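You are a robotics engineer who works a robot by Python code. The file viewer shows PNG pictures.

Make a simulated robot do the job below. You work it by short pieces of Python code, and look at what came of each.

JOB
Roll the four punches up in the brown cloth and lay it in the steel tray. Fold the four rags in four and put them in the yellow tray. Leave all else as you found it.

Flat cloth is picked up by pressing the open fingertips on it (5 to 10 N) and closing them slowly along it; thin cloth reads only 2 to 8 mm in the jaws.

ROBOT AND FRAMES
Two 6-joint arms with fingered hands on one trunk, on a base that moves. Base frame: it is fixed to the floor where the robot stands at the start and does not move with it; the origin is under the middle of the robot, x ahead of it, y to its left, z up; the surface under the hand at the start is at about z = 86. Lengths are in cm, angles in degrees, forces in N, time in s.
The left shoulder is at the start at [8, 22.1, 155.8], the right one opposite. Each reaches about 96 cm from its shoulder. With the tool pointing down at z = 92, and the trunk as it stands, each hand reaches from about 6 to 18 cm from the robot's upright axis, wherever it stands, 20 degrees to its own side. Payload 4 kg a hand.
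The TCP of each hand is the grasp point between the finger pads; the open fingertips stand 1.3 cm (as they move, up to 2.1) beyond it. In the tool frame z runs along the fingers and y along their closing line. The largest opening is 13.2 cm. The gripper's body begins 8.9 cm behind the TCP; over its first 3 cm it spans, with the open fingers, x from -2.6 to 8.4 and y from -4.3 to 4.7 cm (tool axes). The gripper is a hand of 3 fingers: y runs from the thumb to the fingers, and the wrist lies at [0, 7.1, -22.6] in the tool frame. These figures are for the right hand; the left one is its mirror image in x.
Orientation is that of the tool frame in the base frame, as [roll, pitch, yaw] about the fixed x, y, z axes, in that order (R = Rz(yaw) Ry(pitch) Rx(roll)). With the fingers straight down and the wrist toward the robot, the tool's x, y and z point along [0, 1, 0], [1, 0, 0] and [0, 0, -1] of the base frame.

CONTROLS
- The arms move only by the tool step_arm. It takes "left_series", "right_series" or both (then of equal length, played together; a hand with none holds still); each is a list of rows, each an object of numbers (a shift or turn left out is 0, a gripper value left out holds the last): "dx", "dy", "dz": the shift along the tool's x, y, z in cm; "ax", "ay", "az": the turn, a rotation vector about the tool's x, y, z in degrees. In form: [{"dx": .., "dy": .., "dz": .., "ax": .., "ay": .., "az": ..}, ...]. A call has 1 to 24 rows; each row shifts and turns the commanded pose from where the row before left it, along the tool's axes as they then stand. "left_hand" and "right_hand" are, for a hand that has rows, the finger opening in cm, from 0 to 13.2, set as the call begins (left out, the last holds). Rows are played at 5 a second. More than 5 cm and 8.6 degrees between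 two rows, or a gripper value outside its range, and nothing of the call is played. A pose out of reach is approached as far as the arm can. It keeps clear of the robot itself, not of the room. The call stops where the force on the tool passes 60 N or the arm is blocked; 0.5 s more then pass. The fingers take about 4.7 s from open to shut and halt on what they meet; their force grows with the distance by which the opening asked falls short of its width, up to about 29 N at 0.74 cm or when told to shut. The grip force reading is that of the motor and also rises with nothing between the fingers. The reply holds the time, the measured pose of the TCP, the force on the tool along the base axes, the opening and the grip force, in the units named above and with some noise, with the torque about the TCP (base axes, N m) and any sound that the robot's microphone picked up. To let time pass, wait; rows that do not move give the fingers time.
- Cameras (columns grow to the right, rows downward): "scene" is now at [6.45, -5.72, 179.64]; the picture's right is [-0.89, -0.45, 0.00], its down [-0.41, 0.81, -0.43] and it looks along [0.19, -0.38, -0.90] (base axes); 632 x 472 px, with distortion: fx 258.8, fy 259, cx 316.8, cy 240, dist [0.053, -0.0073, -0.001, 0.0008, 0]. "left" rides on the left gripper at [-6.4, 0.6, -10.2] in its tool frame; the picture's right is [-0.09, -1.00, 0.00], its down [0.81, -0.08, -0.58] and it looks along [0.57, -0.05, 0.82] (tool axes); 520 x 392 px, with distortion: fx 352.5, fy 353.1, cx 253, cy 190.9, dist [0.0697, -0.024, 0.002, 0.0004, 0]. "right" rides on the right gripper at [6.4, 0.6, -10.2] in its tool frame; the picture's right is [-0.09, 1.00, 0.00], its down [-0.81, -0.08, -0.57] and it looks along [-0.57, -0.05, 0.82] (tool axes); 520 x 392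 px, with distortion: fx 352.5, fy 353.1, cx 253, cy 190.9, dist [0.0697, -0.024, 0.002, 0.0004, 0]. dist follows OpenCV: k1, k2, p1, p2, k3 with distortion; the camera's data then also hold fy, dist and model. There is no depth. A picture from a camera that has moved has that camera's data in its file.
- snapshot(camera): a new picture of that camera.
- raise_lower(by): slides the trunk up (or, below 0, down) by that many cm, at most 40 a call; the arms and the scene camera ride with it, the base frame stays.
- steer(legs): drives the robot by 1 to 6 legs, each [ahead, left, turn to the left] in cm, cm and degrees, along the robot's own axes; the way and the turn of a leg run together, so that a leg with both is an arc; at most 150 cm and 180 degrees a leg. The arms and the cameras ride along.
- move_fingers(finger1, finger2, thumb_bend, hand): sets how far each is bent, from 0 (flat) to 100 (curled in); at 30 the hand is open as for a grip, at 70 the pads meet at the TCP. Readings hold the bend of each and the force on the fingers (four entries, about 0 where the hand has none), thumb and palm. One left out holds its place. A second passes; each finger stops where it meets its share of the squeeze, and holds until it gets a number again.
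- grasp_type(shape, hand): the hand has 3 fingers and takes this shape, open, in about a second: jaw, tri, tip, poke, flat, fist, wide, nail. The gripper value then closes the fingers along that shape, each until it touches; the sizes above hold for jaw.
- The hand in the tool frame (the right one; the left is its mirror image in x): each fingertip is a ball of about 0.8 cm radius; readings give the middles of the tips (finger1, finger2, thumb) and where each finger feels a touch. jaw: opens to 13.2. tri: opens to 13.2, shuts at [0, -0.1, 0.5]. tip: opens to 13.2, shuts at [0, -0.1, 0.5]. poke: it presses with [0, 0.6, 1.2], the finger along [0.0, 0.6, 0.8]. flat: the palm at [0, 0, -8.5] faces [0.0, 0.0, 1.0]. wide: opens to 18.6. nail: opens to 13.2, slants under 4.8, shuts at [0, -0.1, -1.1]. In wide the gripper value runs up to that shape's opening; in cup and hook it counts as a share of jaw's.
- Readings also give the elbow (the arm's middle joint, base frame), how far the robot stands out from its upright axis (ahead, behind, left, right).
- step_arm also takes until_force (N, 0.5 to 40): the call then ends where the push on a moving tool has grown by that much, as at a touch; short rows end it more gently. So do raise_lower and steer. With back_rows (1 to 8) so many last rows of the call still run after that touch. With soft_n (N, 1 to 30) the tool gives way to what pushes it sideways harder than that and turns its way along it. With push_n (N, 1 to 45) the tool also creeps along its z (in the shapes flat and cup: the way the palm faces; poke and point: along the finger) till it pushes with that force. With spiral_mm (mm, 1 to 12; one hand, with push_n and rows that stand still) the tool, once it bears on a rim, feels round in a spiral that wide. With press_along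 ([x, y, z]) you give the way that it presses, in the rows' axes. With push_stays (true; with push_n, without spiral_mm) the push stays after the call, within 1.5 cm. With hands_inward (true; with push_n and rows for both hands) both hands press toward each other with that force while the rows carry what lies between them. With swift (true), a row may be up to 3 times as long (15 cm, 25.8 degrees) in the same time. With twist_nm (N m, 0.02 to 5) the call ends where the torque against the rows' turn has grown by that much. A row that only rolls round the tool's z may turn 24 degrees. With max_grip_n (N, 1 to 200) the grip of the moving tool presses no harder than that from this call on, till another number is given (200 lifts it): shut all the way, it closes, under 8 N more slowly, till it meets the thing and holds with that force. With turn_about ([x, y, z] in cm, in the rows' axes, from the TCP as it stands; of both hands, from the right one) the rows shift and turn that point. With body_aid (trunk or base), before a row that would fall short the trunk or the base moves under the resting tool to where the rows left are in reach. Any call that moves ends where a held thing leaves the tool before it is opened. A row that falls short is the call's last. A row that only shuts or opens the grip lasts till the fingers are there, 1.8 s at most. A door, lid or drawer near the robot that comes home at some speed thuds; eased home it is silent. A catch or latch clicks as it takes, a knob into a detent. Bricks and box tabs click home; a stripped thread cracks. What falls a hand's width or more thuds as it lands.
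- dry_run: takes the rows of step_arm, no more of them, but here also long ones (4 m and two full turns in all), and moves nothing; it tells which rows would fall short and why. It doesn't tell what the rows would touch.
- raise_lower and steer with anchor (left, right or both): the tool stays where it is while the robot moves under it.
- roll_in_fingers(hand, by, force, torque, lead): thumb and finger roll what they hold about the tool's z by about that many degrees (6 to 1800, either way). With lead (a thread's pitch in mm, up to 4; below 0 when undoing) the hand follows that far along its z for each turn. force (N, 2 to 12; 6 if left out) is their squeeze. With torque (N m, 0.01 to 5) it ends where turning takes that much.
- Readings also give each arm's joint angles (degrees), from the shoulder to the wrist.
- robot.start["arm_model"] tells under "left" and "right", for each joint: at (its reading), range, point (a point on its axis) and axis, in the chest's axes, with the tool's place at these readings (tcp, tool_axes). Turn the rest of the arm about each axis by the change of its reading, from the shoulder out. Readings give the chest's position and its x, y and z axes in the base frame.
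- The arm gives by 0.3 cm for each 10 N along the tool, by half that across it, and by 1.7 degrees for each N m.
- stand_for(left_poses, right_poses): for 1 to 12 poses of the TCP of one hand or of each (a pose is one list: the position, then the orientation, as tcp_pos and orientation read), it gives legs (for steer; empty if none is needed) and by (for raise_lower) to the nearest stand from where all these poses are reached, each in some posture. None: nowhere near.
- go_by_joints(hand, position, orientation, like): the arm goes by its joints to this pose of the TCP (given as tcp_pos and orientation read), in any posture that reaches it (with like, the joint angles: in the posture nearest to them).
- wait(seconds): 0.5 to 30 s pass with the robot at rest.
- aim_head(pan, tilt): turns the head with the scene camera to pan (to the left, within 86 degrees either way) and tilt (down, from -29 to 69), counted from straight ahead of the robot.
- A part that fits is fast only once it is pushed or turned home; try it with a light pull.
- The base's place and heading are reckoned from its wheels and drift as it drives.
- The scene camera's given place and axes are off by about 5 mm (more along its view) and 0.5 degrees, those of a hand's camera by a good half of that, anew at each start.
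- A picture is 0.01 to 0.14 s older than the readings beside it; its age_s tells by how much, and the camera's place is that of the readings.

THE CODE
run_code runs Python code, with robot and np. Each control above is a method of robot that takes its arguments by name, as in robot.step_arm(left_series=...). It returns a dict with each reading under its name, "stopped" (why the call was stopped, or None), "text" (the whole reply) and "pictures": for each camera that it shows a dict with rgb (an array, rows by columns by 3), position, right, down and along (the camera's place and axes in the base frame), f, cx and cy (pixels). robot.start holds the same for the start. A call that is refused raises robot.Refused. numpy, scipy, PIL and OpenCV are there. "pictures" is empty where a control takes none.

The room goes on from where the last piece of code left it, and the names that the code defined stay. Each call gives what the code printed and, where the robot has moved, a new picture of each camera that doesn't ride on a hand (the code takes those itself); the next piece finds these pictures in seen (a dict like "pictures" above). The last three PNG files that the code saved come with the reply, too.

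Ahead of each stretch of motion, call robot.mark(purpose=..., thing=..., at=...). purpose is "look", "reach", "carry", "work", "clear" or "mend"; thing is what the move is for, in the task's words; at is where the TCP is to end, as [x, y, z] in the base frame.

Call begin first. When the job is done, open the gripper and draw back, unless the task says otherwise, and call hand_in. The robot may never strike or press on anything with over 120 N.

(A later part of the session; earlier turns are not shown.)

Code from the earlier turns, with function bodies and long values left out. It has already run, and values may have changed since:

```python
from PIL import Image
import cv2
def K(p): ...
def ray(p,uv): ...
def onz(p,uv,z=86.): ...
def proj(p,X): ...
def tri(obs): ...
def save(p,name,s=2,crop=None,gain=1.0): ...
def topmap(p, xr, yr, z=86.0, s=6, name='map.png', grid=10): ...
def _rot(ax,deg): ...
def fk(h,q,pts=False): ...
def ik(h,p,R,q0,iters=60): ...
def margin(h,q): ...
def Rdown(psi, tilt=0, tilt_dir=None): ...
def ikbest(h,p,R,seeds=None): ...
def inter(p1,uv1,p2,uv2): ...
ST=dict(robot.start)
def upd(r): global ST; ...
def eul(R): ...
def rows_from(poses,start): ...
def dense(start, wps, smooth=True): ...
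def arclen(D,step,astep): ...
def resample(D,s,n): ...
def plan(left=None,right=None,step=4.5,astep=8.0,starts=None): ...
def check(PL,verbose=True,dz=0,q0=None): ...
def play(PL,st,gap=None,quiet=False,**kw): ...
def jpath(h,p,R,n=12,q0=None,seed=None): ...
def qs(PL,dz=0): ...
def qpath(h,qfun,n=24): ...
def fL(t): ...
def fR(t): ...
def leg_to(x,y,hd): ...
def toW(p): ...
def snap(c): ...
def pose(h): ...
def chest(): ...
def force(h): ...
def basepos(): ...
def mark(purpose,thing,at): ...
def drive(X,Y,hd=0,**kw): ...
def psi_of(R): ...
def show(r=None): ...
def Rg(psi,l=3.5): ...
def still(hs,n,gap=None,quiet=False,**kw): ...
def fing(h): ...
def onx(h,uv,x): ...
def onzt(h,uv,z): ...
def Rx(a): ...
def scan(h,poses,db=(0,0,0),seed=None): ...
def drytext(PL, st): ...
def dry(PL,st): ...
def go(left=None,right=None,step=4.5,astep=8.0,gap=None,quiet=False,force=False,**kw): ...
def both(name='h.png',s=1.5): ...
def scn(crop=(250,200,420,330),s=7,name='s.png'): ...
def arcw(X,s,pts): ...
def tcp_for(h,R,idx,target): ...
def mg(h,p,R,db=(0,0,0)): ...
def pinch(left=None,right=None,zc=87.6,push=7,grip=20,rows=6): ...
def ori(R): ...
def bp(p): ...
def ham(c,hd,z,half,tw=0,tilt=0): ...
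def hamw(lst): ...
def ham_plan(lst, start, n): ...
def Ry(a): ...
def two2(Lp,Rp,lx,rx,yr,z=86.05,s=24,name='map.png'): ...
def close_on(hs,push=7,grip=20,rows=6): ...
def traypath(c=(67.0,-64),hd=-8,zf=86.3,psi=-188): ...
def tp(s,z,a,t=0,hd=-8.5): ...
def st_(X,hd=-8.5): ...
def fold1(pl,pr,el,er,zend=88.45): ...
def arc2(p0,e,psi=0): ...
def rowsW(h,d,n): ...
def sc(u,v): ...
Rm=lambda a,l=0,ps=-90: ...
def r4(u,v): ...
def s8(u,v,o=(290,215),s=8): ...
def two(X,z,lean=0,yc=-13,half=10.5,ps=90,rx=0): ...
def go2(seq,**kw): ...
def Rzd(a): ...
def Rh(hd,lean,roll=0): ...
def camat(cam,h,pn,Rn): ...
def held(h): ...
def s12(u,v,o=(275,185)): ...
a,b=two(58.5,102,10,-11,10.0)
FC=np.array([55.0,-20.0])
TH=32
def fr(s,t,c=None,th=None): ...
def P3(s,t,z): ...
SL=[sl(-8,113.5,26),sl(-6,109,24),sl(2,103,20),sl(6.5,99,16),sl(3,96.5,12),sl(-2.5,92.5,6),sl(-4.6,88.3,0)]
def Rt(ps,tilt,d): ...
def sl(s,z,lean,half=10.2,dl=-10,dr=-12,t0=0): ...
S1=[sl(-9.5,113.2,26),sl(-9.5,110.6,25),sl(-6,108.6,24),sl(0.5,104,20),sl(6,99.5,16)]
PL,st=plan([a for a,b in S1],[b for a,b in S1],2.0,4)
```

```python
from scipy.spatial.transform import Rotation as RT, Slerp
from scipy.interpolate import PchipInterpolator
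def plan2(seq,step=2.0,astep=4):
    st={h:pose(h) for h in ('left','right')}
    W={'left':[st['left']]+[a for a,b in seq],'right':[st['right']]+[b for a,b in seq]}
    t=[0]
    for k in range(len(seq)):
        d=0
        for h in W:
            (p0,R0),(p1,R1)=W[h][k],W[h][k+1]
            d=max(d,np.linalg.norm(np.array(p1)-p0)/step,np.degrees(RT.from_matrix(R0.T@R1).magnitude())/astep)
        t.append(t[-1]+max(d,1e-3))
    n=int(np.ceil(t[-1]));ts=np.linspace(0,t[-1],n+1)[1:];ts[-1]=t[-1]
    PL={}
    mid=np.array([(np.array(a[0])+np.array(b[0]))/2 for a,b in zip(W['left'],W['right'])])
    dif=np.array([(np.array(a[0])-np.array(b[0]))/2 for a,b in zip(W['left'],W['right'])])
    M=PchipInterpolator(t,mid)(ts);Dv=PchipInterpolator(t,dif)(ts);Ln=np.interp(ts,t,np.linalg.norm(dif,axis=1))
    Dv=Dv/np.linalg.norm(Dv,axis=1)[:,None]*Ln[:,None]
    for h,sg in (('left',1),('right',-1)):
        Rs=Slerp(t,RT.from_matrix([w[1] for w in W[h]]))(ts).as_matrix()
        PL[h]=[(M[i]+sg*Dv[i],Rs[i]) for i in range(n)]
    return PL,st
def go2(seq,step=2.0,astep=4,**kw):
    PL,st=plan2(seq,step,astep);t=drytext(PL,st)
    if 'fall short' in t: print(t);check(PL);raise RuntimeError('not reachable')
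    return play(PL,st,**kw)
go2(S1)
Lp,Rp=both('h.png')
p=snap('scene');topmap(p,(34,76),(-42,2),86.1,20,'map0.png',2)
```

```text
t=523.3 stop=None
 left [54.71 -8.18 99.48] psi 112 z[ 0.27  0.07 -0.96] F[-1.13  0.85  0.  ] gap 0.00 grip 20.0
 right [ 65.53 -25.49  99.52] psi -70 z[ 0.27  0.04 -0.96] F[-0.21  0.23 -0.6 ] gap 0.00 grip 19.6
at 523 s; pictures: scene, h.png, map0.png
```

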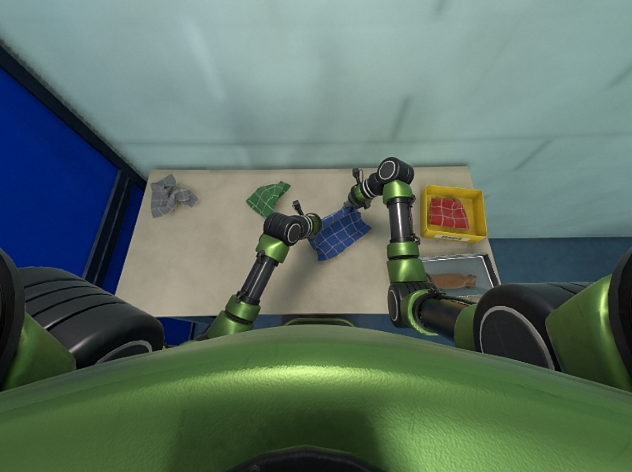

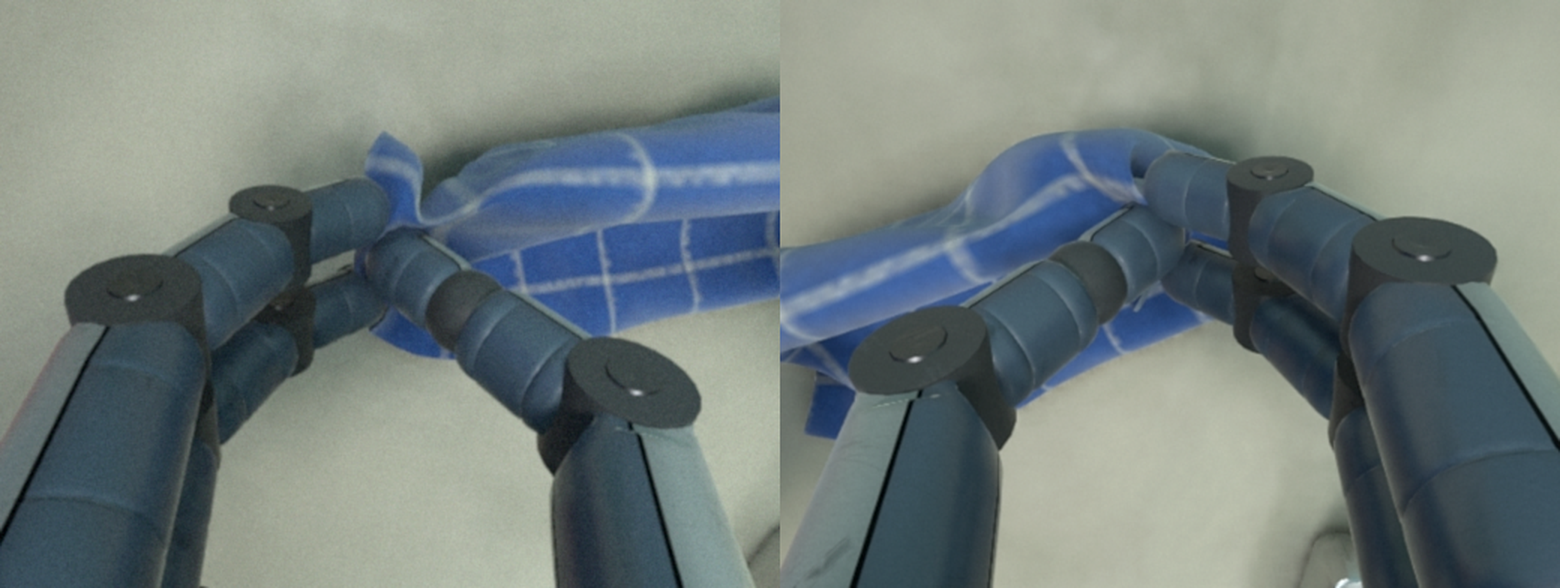

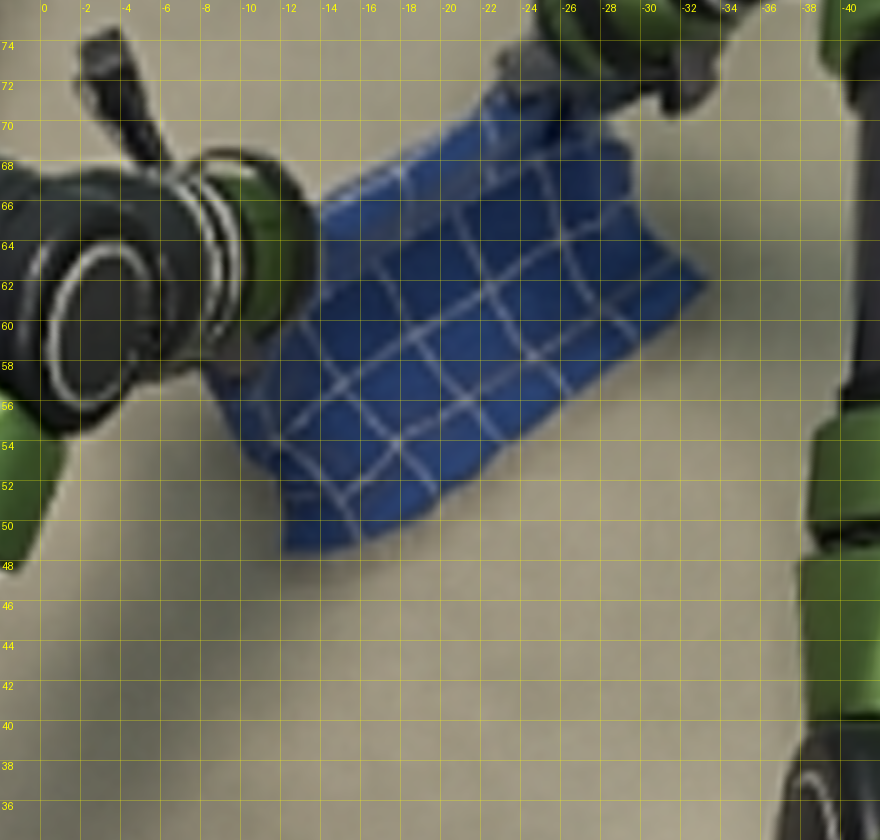

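```python
topmap(Lp,(42,70),(-36,-4),86.1,28,'map.png',2)
ims=[snap('scene') for i in range(6)];p=ims[0];p['rgb']=np.mean([i['rgb'] for i in ims],0).astype(np.uint8)
save(p,'s.png',14,crop=(300,200,380,270),gain=1.7)
save(Lp,'a.png',4,crop=(230,110,520,260),gain=1.5)
```

```text
at 523 s; pictures: map.png, s.png, a.png
```

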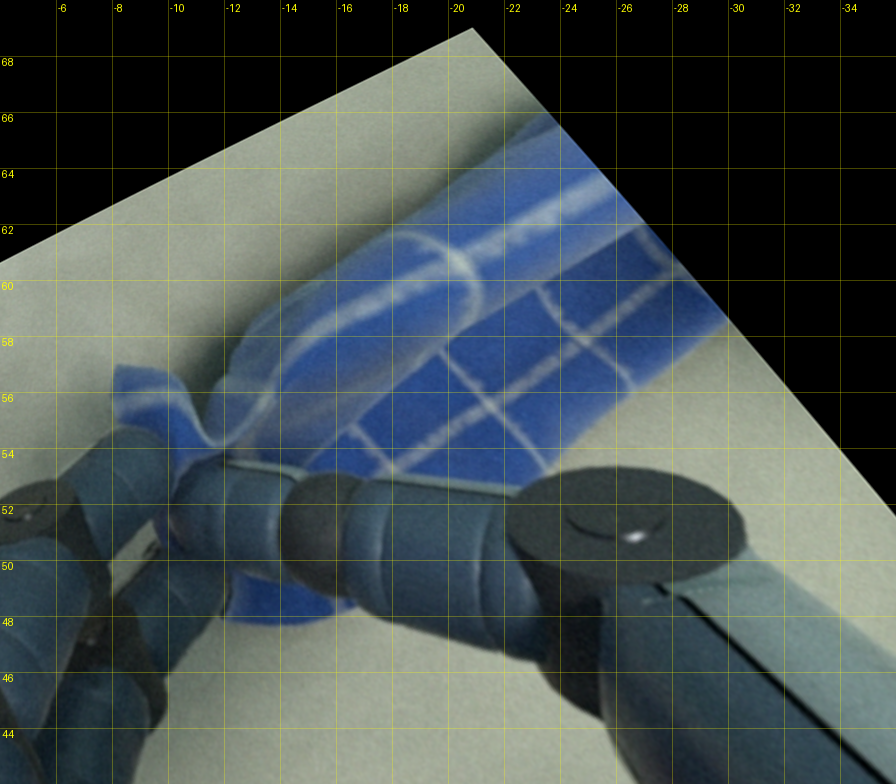

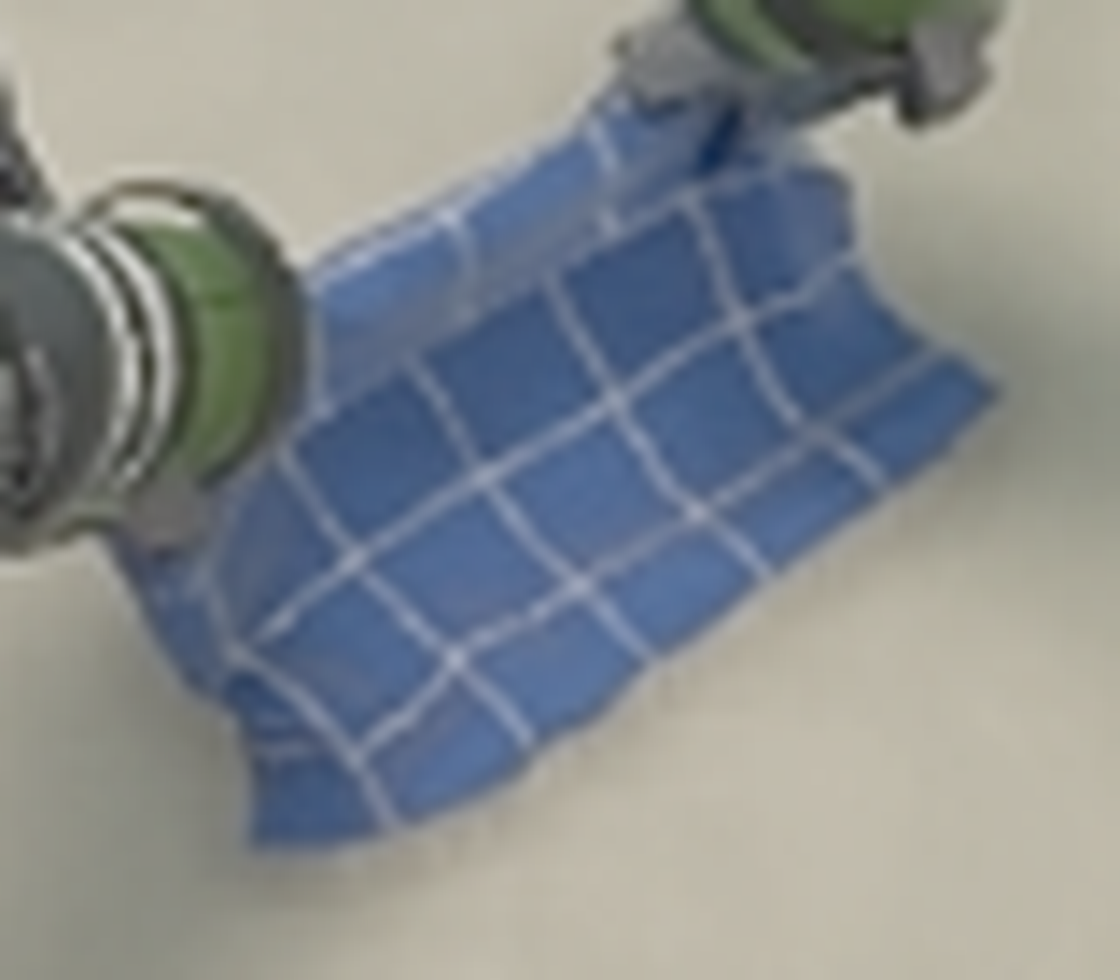

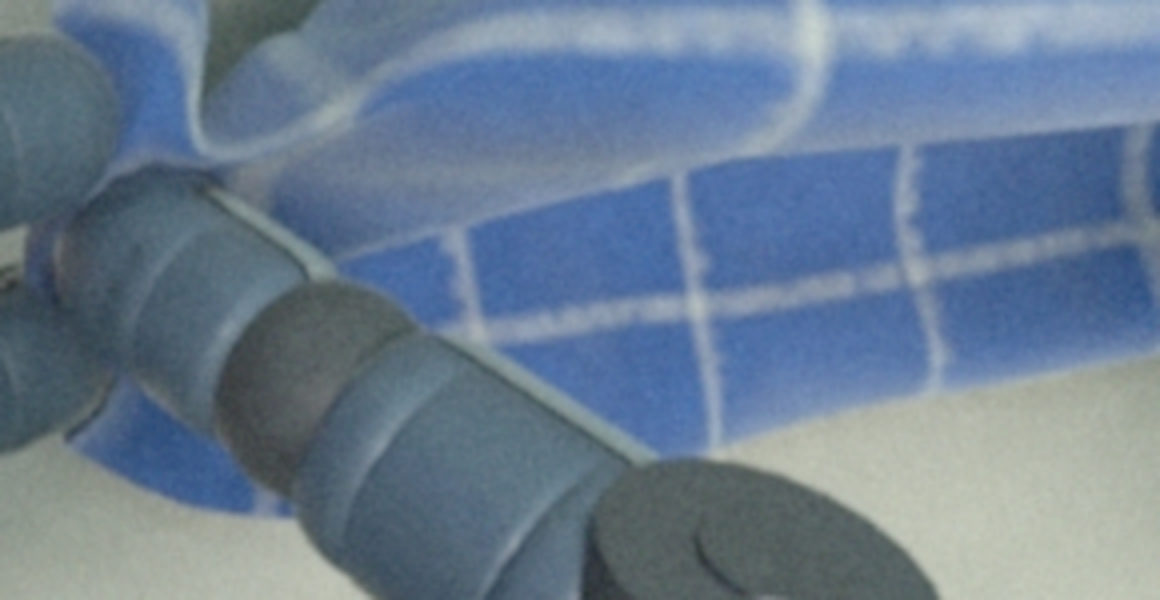

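```python
S=snap('scene');save(S,'s.png',s=2,gain=1.15)
topmap(S,(28,92),(-50,30),s=12,name='map.png',grid=10)
Lp,Rp=both()
show()
```

```text
t=523.3 stop=None
 left [54.71 -8.18 99.48] psi 112 z[ 0.27  0.07 -0.96] F[-1.13  0.85  0.  ] gap 0.00 grip 20.0
 right [ 65.53 -25.49  99.52] psi -70 z[ 0.27  0.04 -0.96] F[-0.21  0.23 -0.6 ] gap 0.00 grip 19.6
at 523 s; pictures: s.png, map.png, h.png
```

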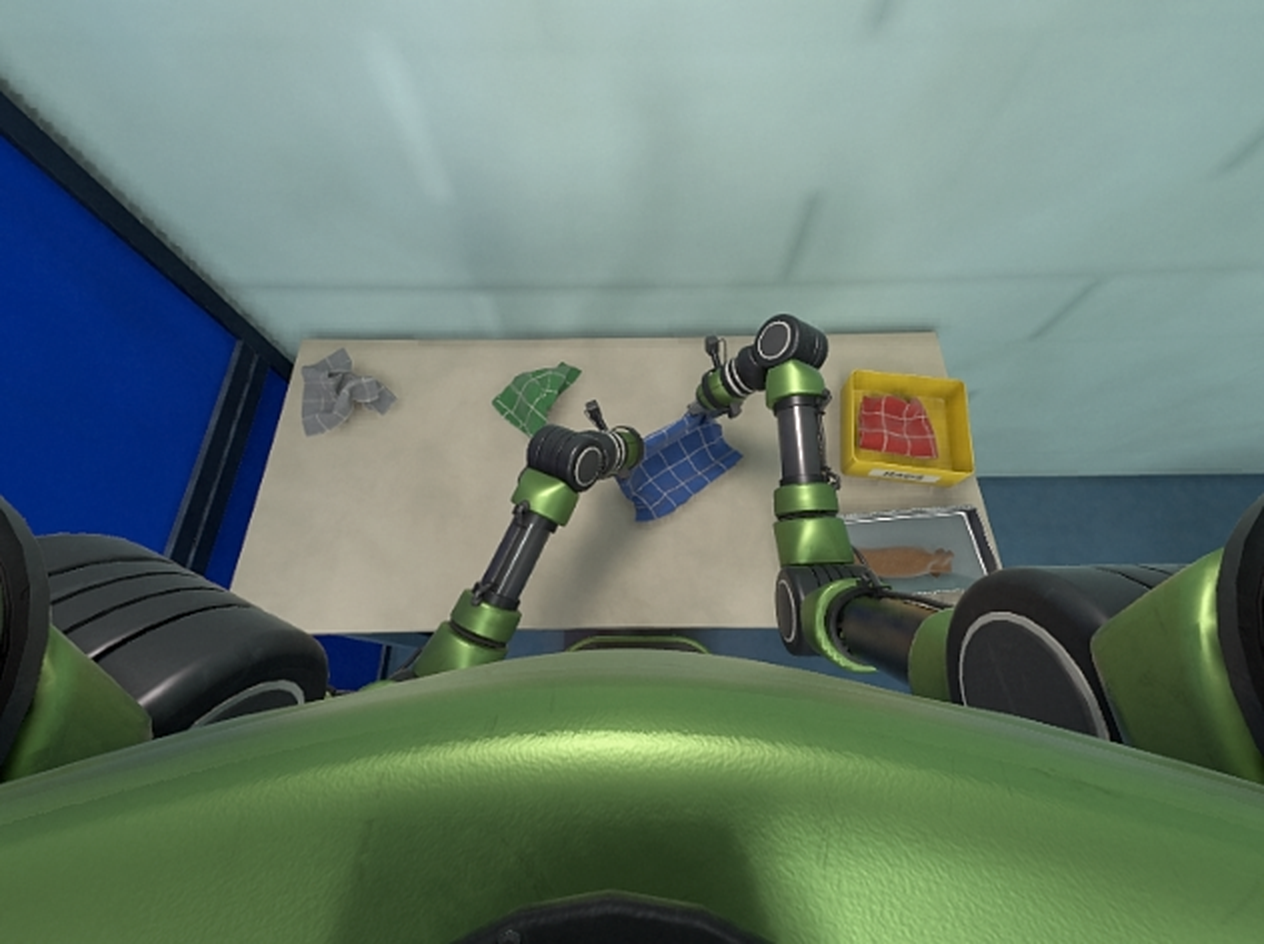

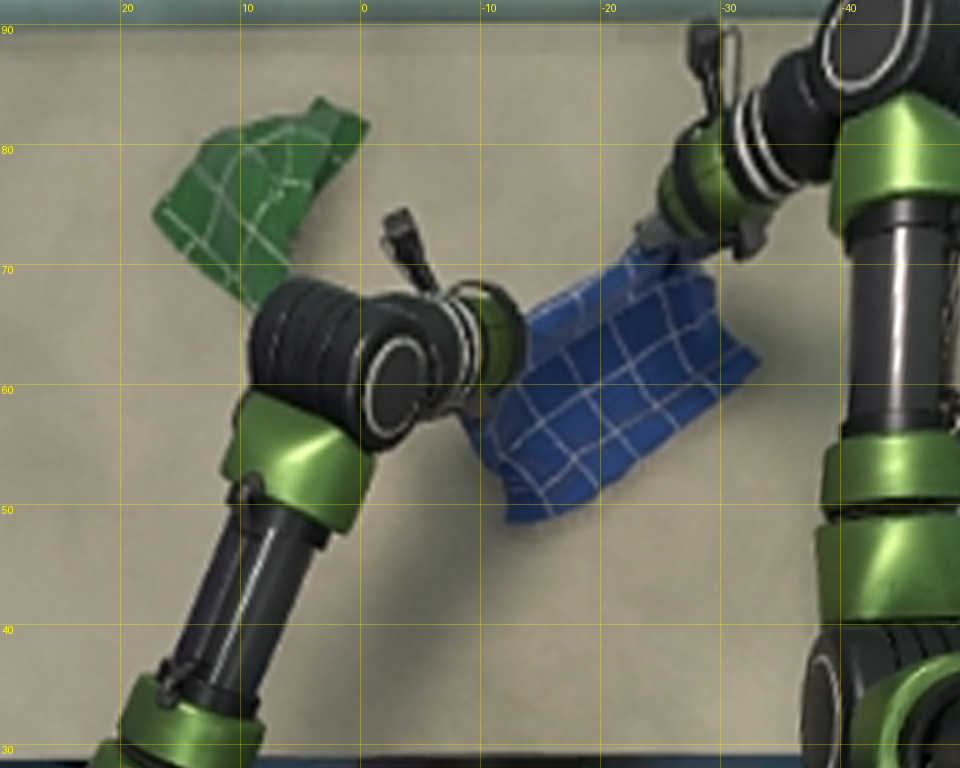

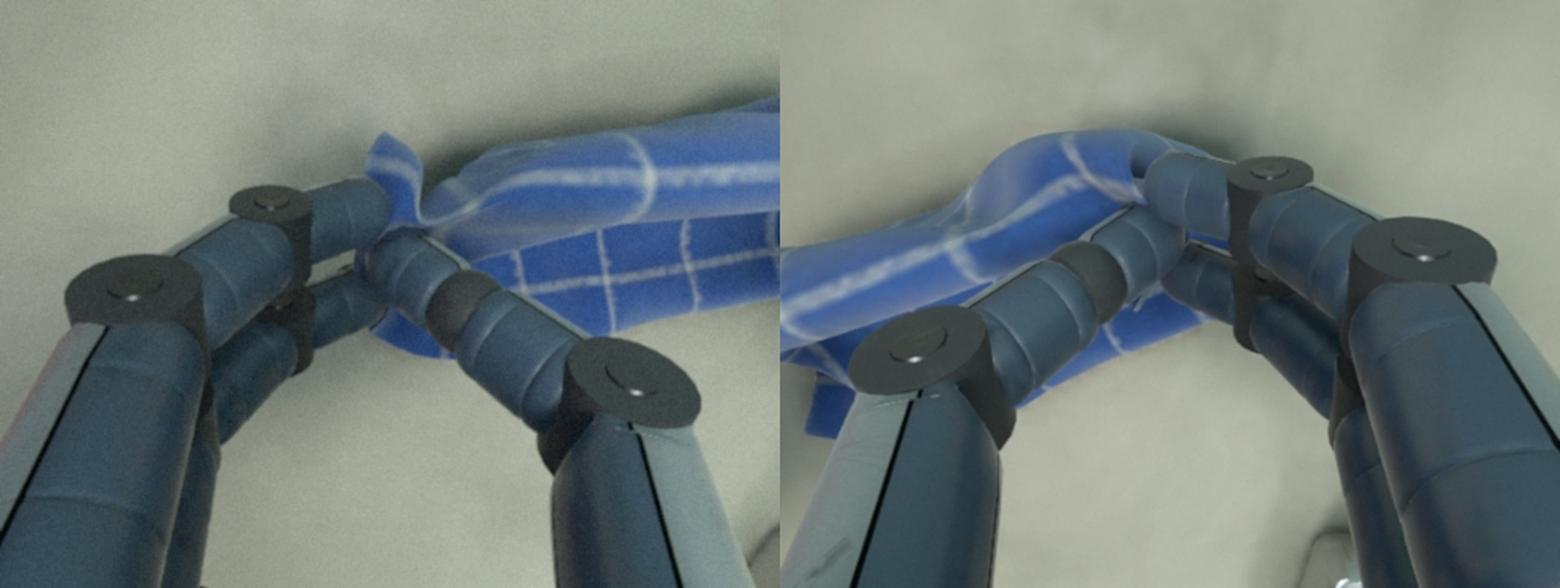

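```python
seq=[sl(3.5,105,19),sl(-1.5,110.5,22),sl(-5.5,113,23)]
PL,st=plan2(seq,2.0,4);print(drytext(PL,st))
mark('mend','blue rag: lift so the tucked edge drops',seq[-1][0][0])
go2(seq)
robot.wait(seconds=0.8)
S=snap('scene');save(S,'s.png',s=6,crop=(260,170,420,300),gain=1.15)
Lp,Rp=both()
```

```text
every row is in reach
t=525.9 stop=None
 left [ 44.92 -14.29 113.02] psi 111 z[ 0.37  0.11 -0.92] F[-1.12  1.08 -0.5 ] gap 0.00 grip 19.9
 right [ 55.72 -31.54 112.97] psi -71 z[ 0.47  0.08 -0.88] F[-0.2   0.46 -1.2 ] gap 0.00 grip 20.1
at 527 s; pictures: scene, s.png, h.png
```

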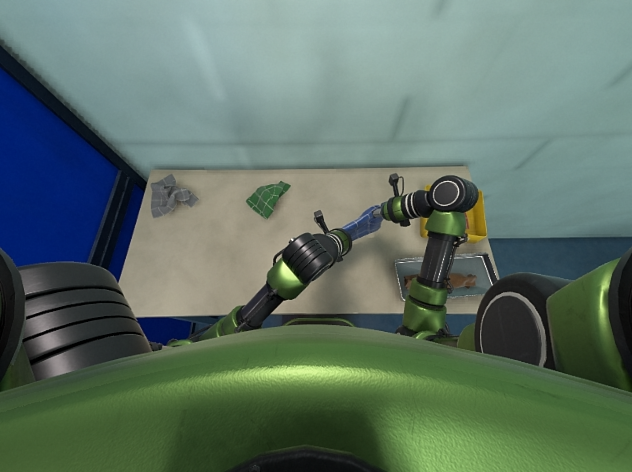

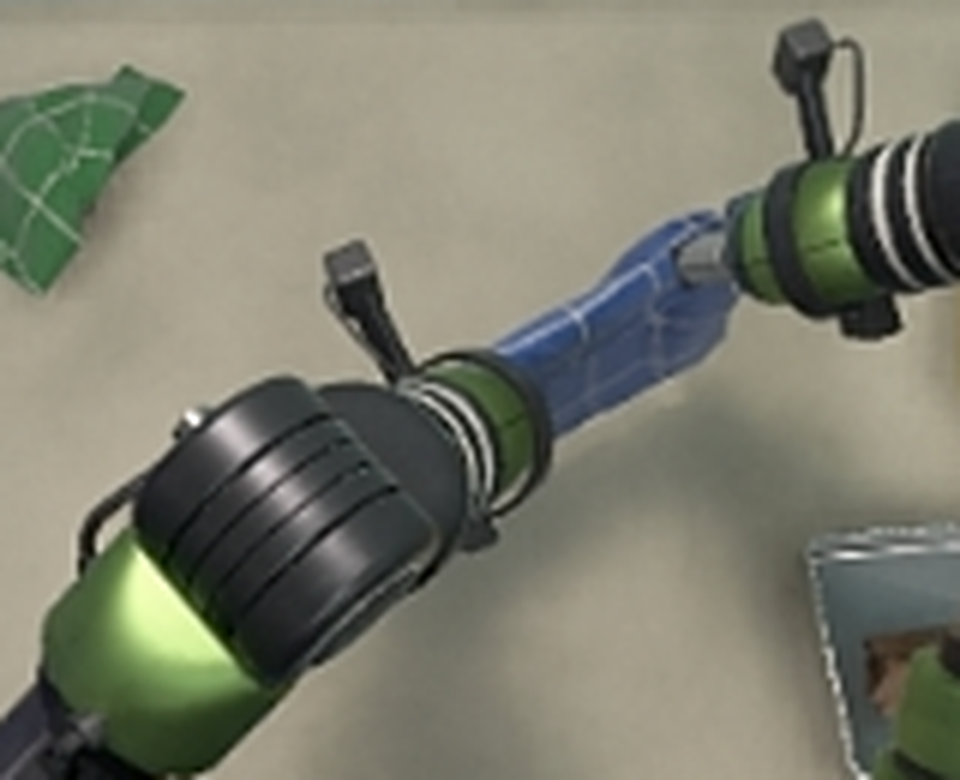

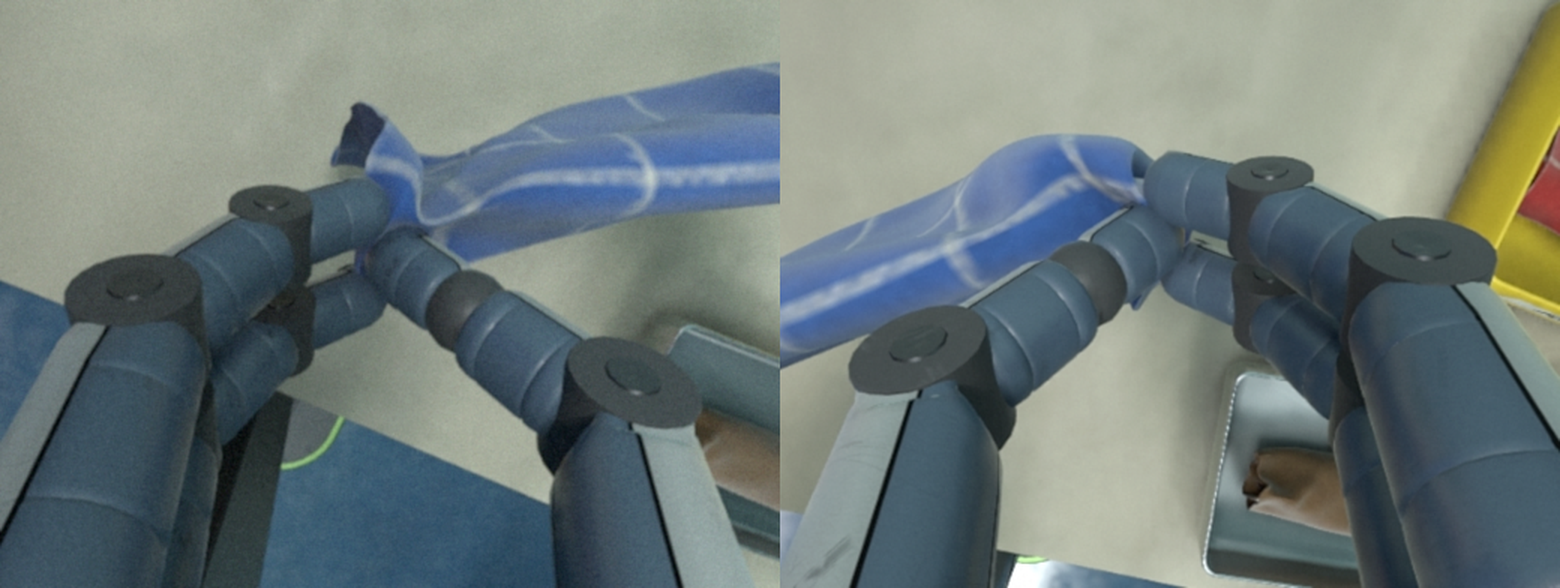

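```python
def stf(p):
    a=np.radians(TH);d=np.array(p[:2])-np.array(FC)
    return np.round([d@[np.cos(a),np.sin(a)],d@[-np.sin(a),np.cos(a)]],1)
for uv in [(240,69),(222,107),(345,78),(400,62),(515,44)]:
    print(uv,[ (z,stf(onz(Lp,uv,z))) for z in (87.5,89,95)])
seq=[sl(-5,111,22),sl(-2.5,110,22),sl(1,109,21),sl(4.5,107.3,21),sl(8,104.3,20),sl(11,100.8,19),sl(12.5,98.5,18)]
PL,st=plan2(seq,1.6,4);print(drytext(PL,st),len(PL['left']))
print(seq[-1][0][0],seq[-1][1][0])
save(Lp,'h.png',s=3,crop=(180,20,520,200),gain=1.3)
```

```text
(240, 69) [(87.5, array([0.4, 8.9])), (89, array([0.3, 9. ])), (95, array([-0.4,  9.3]))]
(222, 107) [(87.5, array([-3.1, 11.1])), (89, array([-3.1, 11.1])), (95, array([-3.1, 11.1]))]
(345, 78) [(87.5, array([-1.5, -1.7])), (89, array([-1.6, -1.2])), (95, array([-1.9,  0.8]))]
(400, 62) [(87.5, array([-0.5, -7.4])), (89, array([-0.6, -6.7])), (95, array([-1.1, -3.8]))]
(515, 44) [(87.5, array([ -0. , -19.2])), (89, array([ -0.2, -18. ])), (95, array([ -0.7, -13.1]))]
every row is in reach 16
[np.float64(60.195424706776635), np.float64(-4.725918616289395), 98.5] [np.float64(71.00577769713402), np.float64(-22.026099777880482), 98.5]
at 527 s; pictures: scene, h.png
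```

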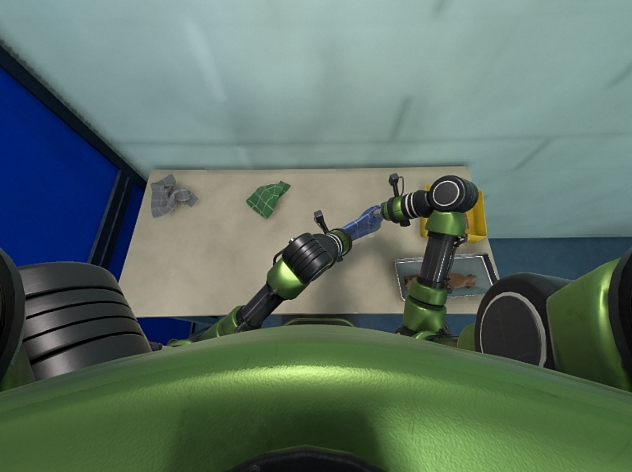

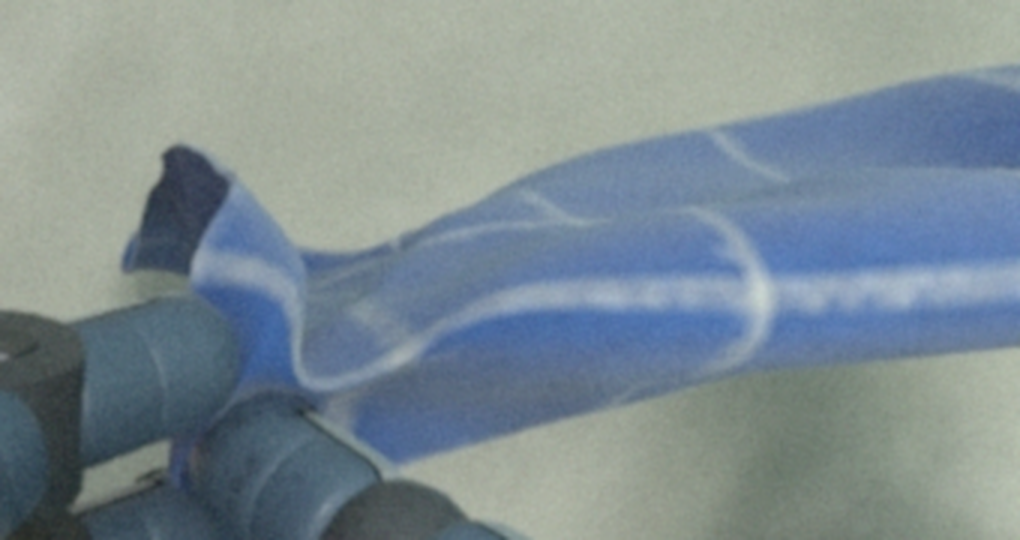

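```python
seq=[sl(-5,110.6,22),sl(-2.5,109.8,22),sl(1,109.2,21),sl(5,108.2,21),sl(8.5,106,20),sl(11.3,102.5,19),sl(12.6,99.5,18)]
mark('work','blue rag: lay its lower half flat',seq[-1][0][0])
go2(seq,step=1.7)
S=snap('scene');topmap(S,(38,84),(-44,8),s=18,name='map.png',grid=10)
Lp,Rp=both()
```

```text
t=530.6 stop=None
 left [60.3  -4.61 99.53] psi 112 z[ 0.3   0.09 -0.95] F[-1.19  0.54 -0.3 ] gap 0.00 grip 20.6
 right [ 71.12 -22.04  99.38] psi -71 z[ 0.3   0.05 -0.95] F[ 0.06  0.31 -0.9 ] gap 0.00 grip 20.4
at 531 s; pictures: scene, map.png, h.png
```

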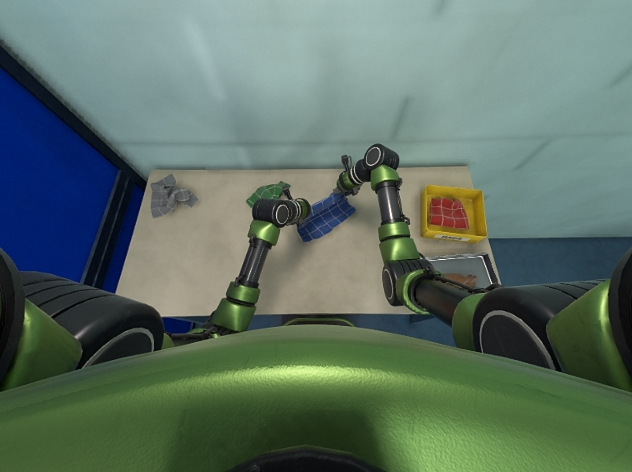

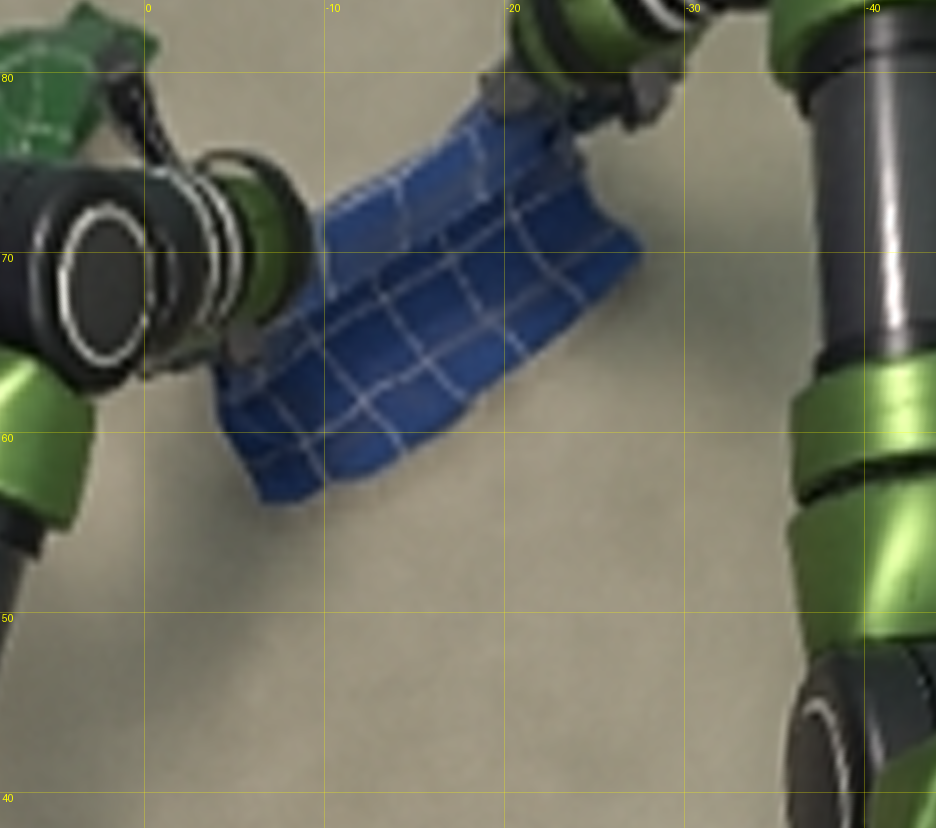

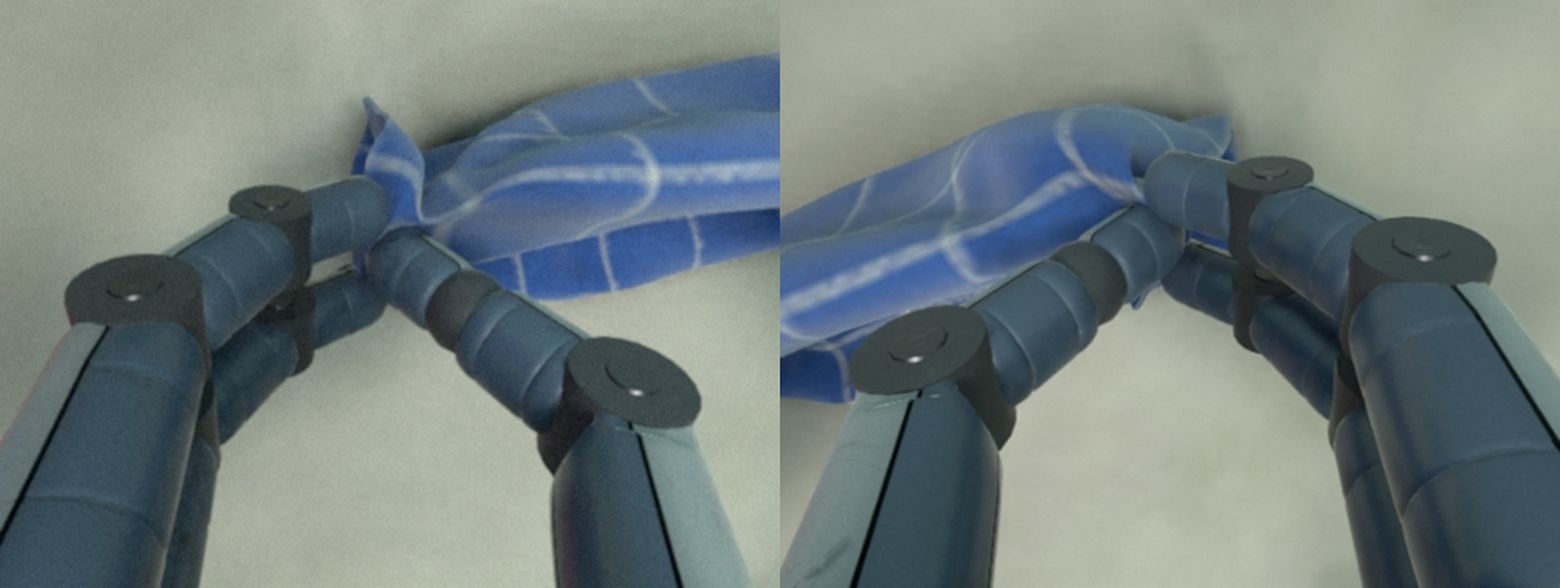

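```python
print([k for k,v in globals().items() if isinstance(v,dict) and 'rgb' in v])
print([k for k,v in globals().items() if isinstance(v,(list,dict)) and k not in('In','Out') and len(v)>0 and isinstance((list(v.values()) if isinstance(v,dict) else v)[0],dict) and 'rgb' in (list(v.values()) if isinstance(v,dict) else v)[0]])
import os;print([f for f in os.listdir('.') if f.endswith('png')])
save(Lp,'h.png',s=4,crop=(220,30,520,220),gain=1.3)
save(Rp,'h2.png',s=4,crop=(0,50,320,290),gain=1.3)
# average several scene frames
A=np.mean([snap('scene')['rgb'].astype(float) for i in range(8)],0).astype(np.uint8)
Sa=dict(S);Sa['rgb']=A
save(Sa,'s.png',s=14,crop=(290,185,365,250),gain=1.5)
```

```text
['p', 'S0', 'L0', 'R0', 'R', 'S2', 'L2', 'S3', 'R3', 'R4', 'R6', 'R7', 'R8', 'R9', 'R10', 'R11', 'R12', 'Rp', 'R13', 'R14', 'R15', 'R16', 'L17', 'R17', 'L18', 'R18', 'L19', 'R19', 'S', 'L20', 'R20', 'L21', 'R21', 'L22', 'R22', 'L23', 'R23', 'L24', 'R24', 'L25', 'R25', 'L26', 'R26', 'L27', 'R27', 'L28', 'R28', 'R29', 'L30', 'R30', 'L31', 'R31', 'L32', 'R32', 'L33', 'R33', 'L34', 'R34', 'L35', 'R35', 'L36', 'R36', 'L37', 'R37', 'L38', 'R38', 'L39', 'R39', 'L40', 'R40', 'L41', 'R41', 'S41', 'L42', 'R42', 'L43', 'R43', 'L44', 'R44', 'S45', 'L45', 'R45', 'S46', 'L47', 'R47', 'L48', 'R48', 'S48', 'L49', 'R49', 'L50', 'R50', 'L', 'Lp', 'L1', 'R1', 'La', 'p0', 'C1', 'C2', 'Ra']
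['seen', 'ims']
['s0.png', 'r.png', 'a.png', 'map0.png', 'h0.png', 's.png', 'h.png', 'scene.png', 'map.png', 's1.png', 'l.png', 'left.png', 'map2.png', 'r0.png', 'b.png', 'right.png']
at 531 s; pictures: h.png, h2.png, s.png
```

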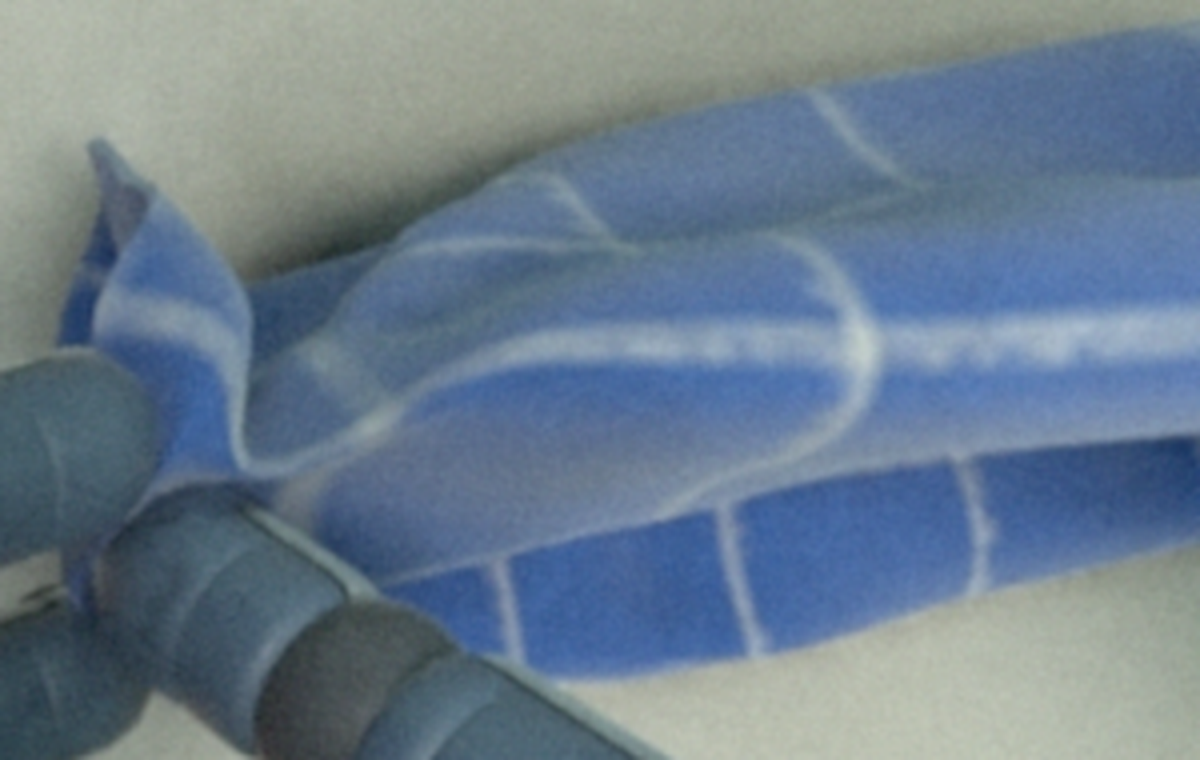

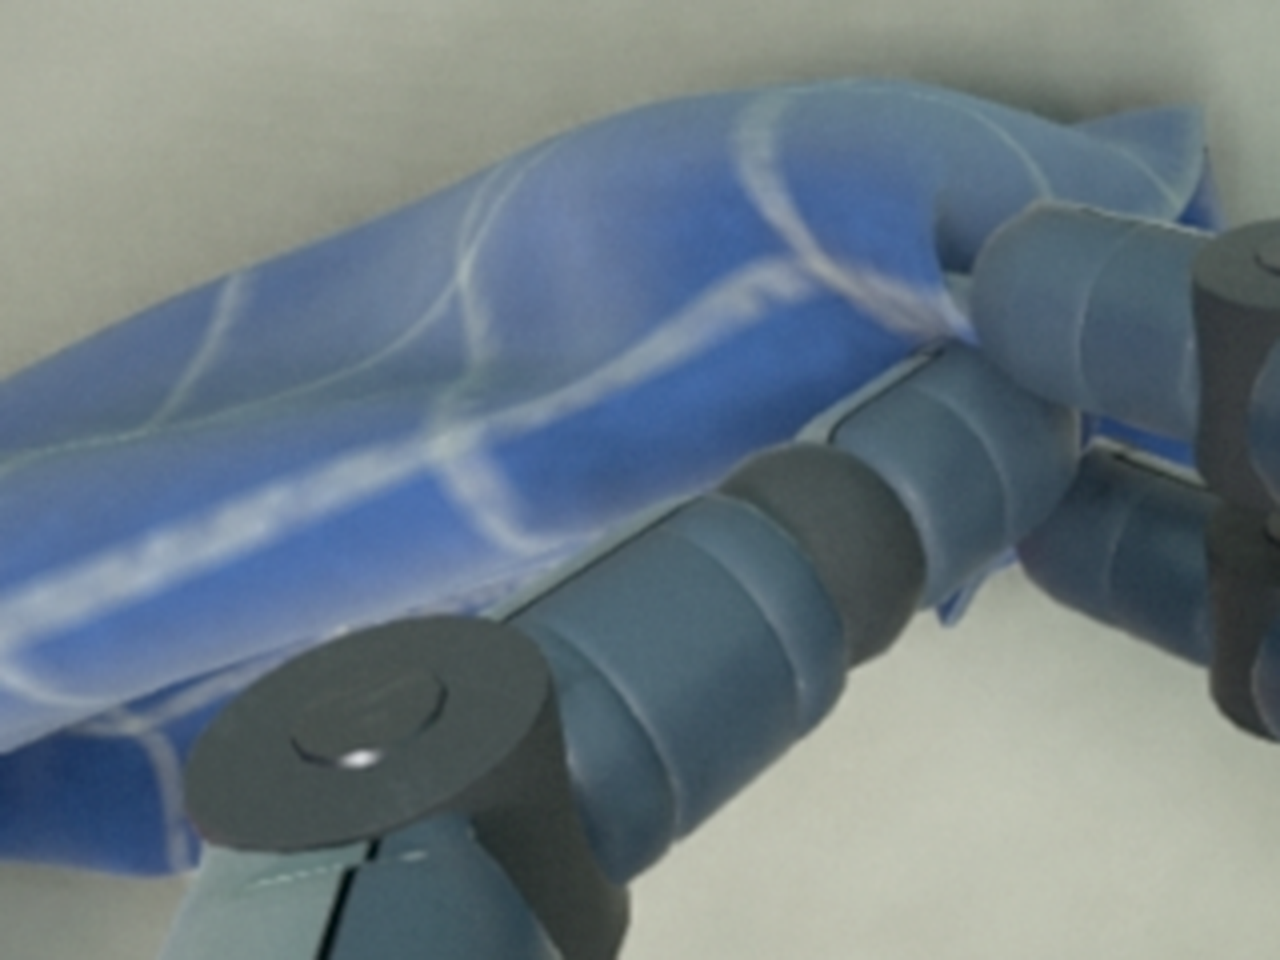

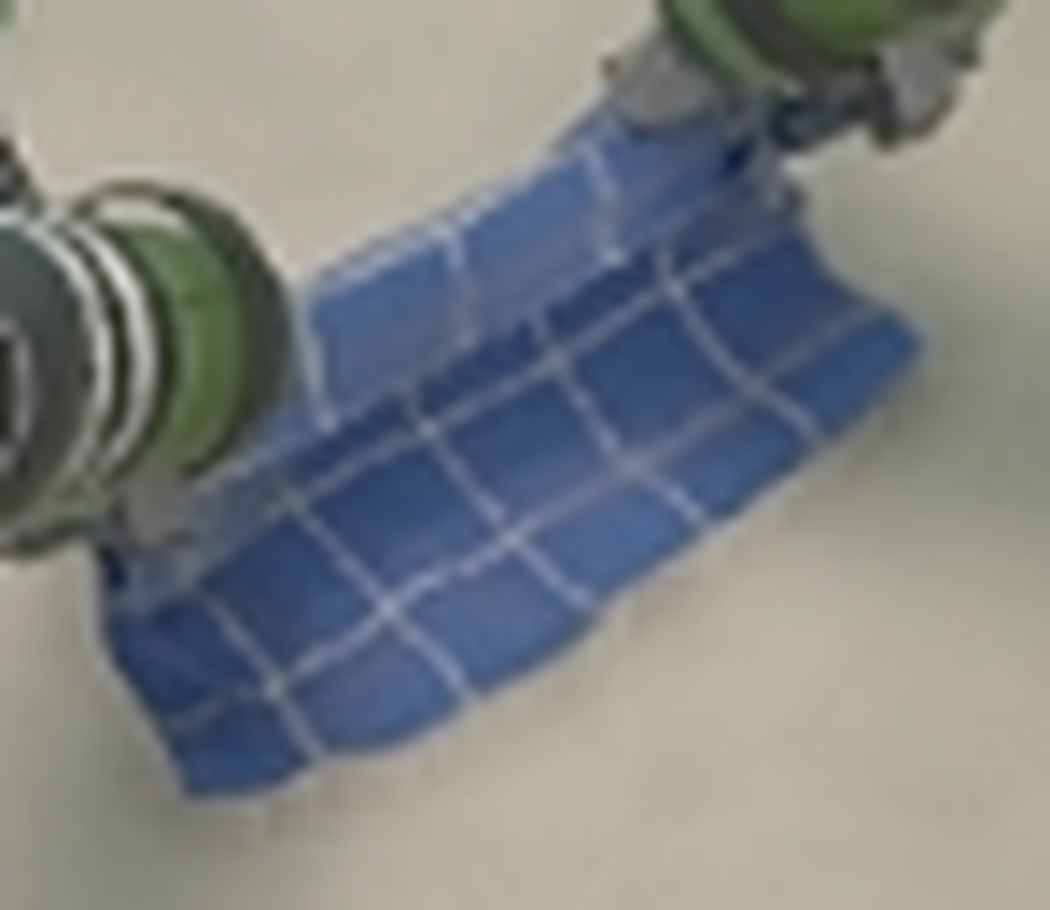

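```python
ims_=[]
for k in ['S2','S41','S45','S46','S48']:
    try: ims_.append(np.array(topmap(globals()[k],(28,92),(-50,58),s=6,name=None,grid=10)))
    except Exception as e: print(k,e)
Image.fromarray(np.vstack([np.hstack(ims_[0:2]),np.hstack(ims_[2:4]),np.hstack([ims_[4],ims_[4]*0])])).save('a.png')
T=[]
for k in ['L41','L42','L43','L44','L45','L47','L48','L49','L50','R48','R49','R50']:
    T.append(cv2.resize(globals()[k]['rgb'],(390,294)))
Image.fromarray(np.vstack([np.hstack(T[i:i+4]) for i in (0,4,8)])).save('b.png')
```

```text
at 531 s; pictures: a.png, b.png
```

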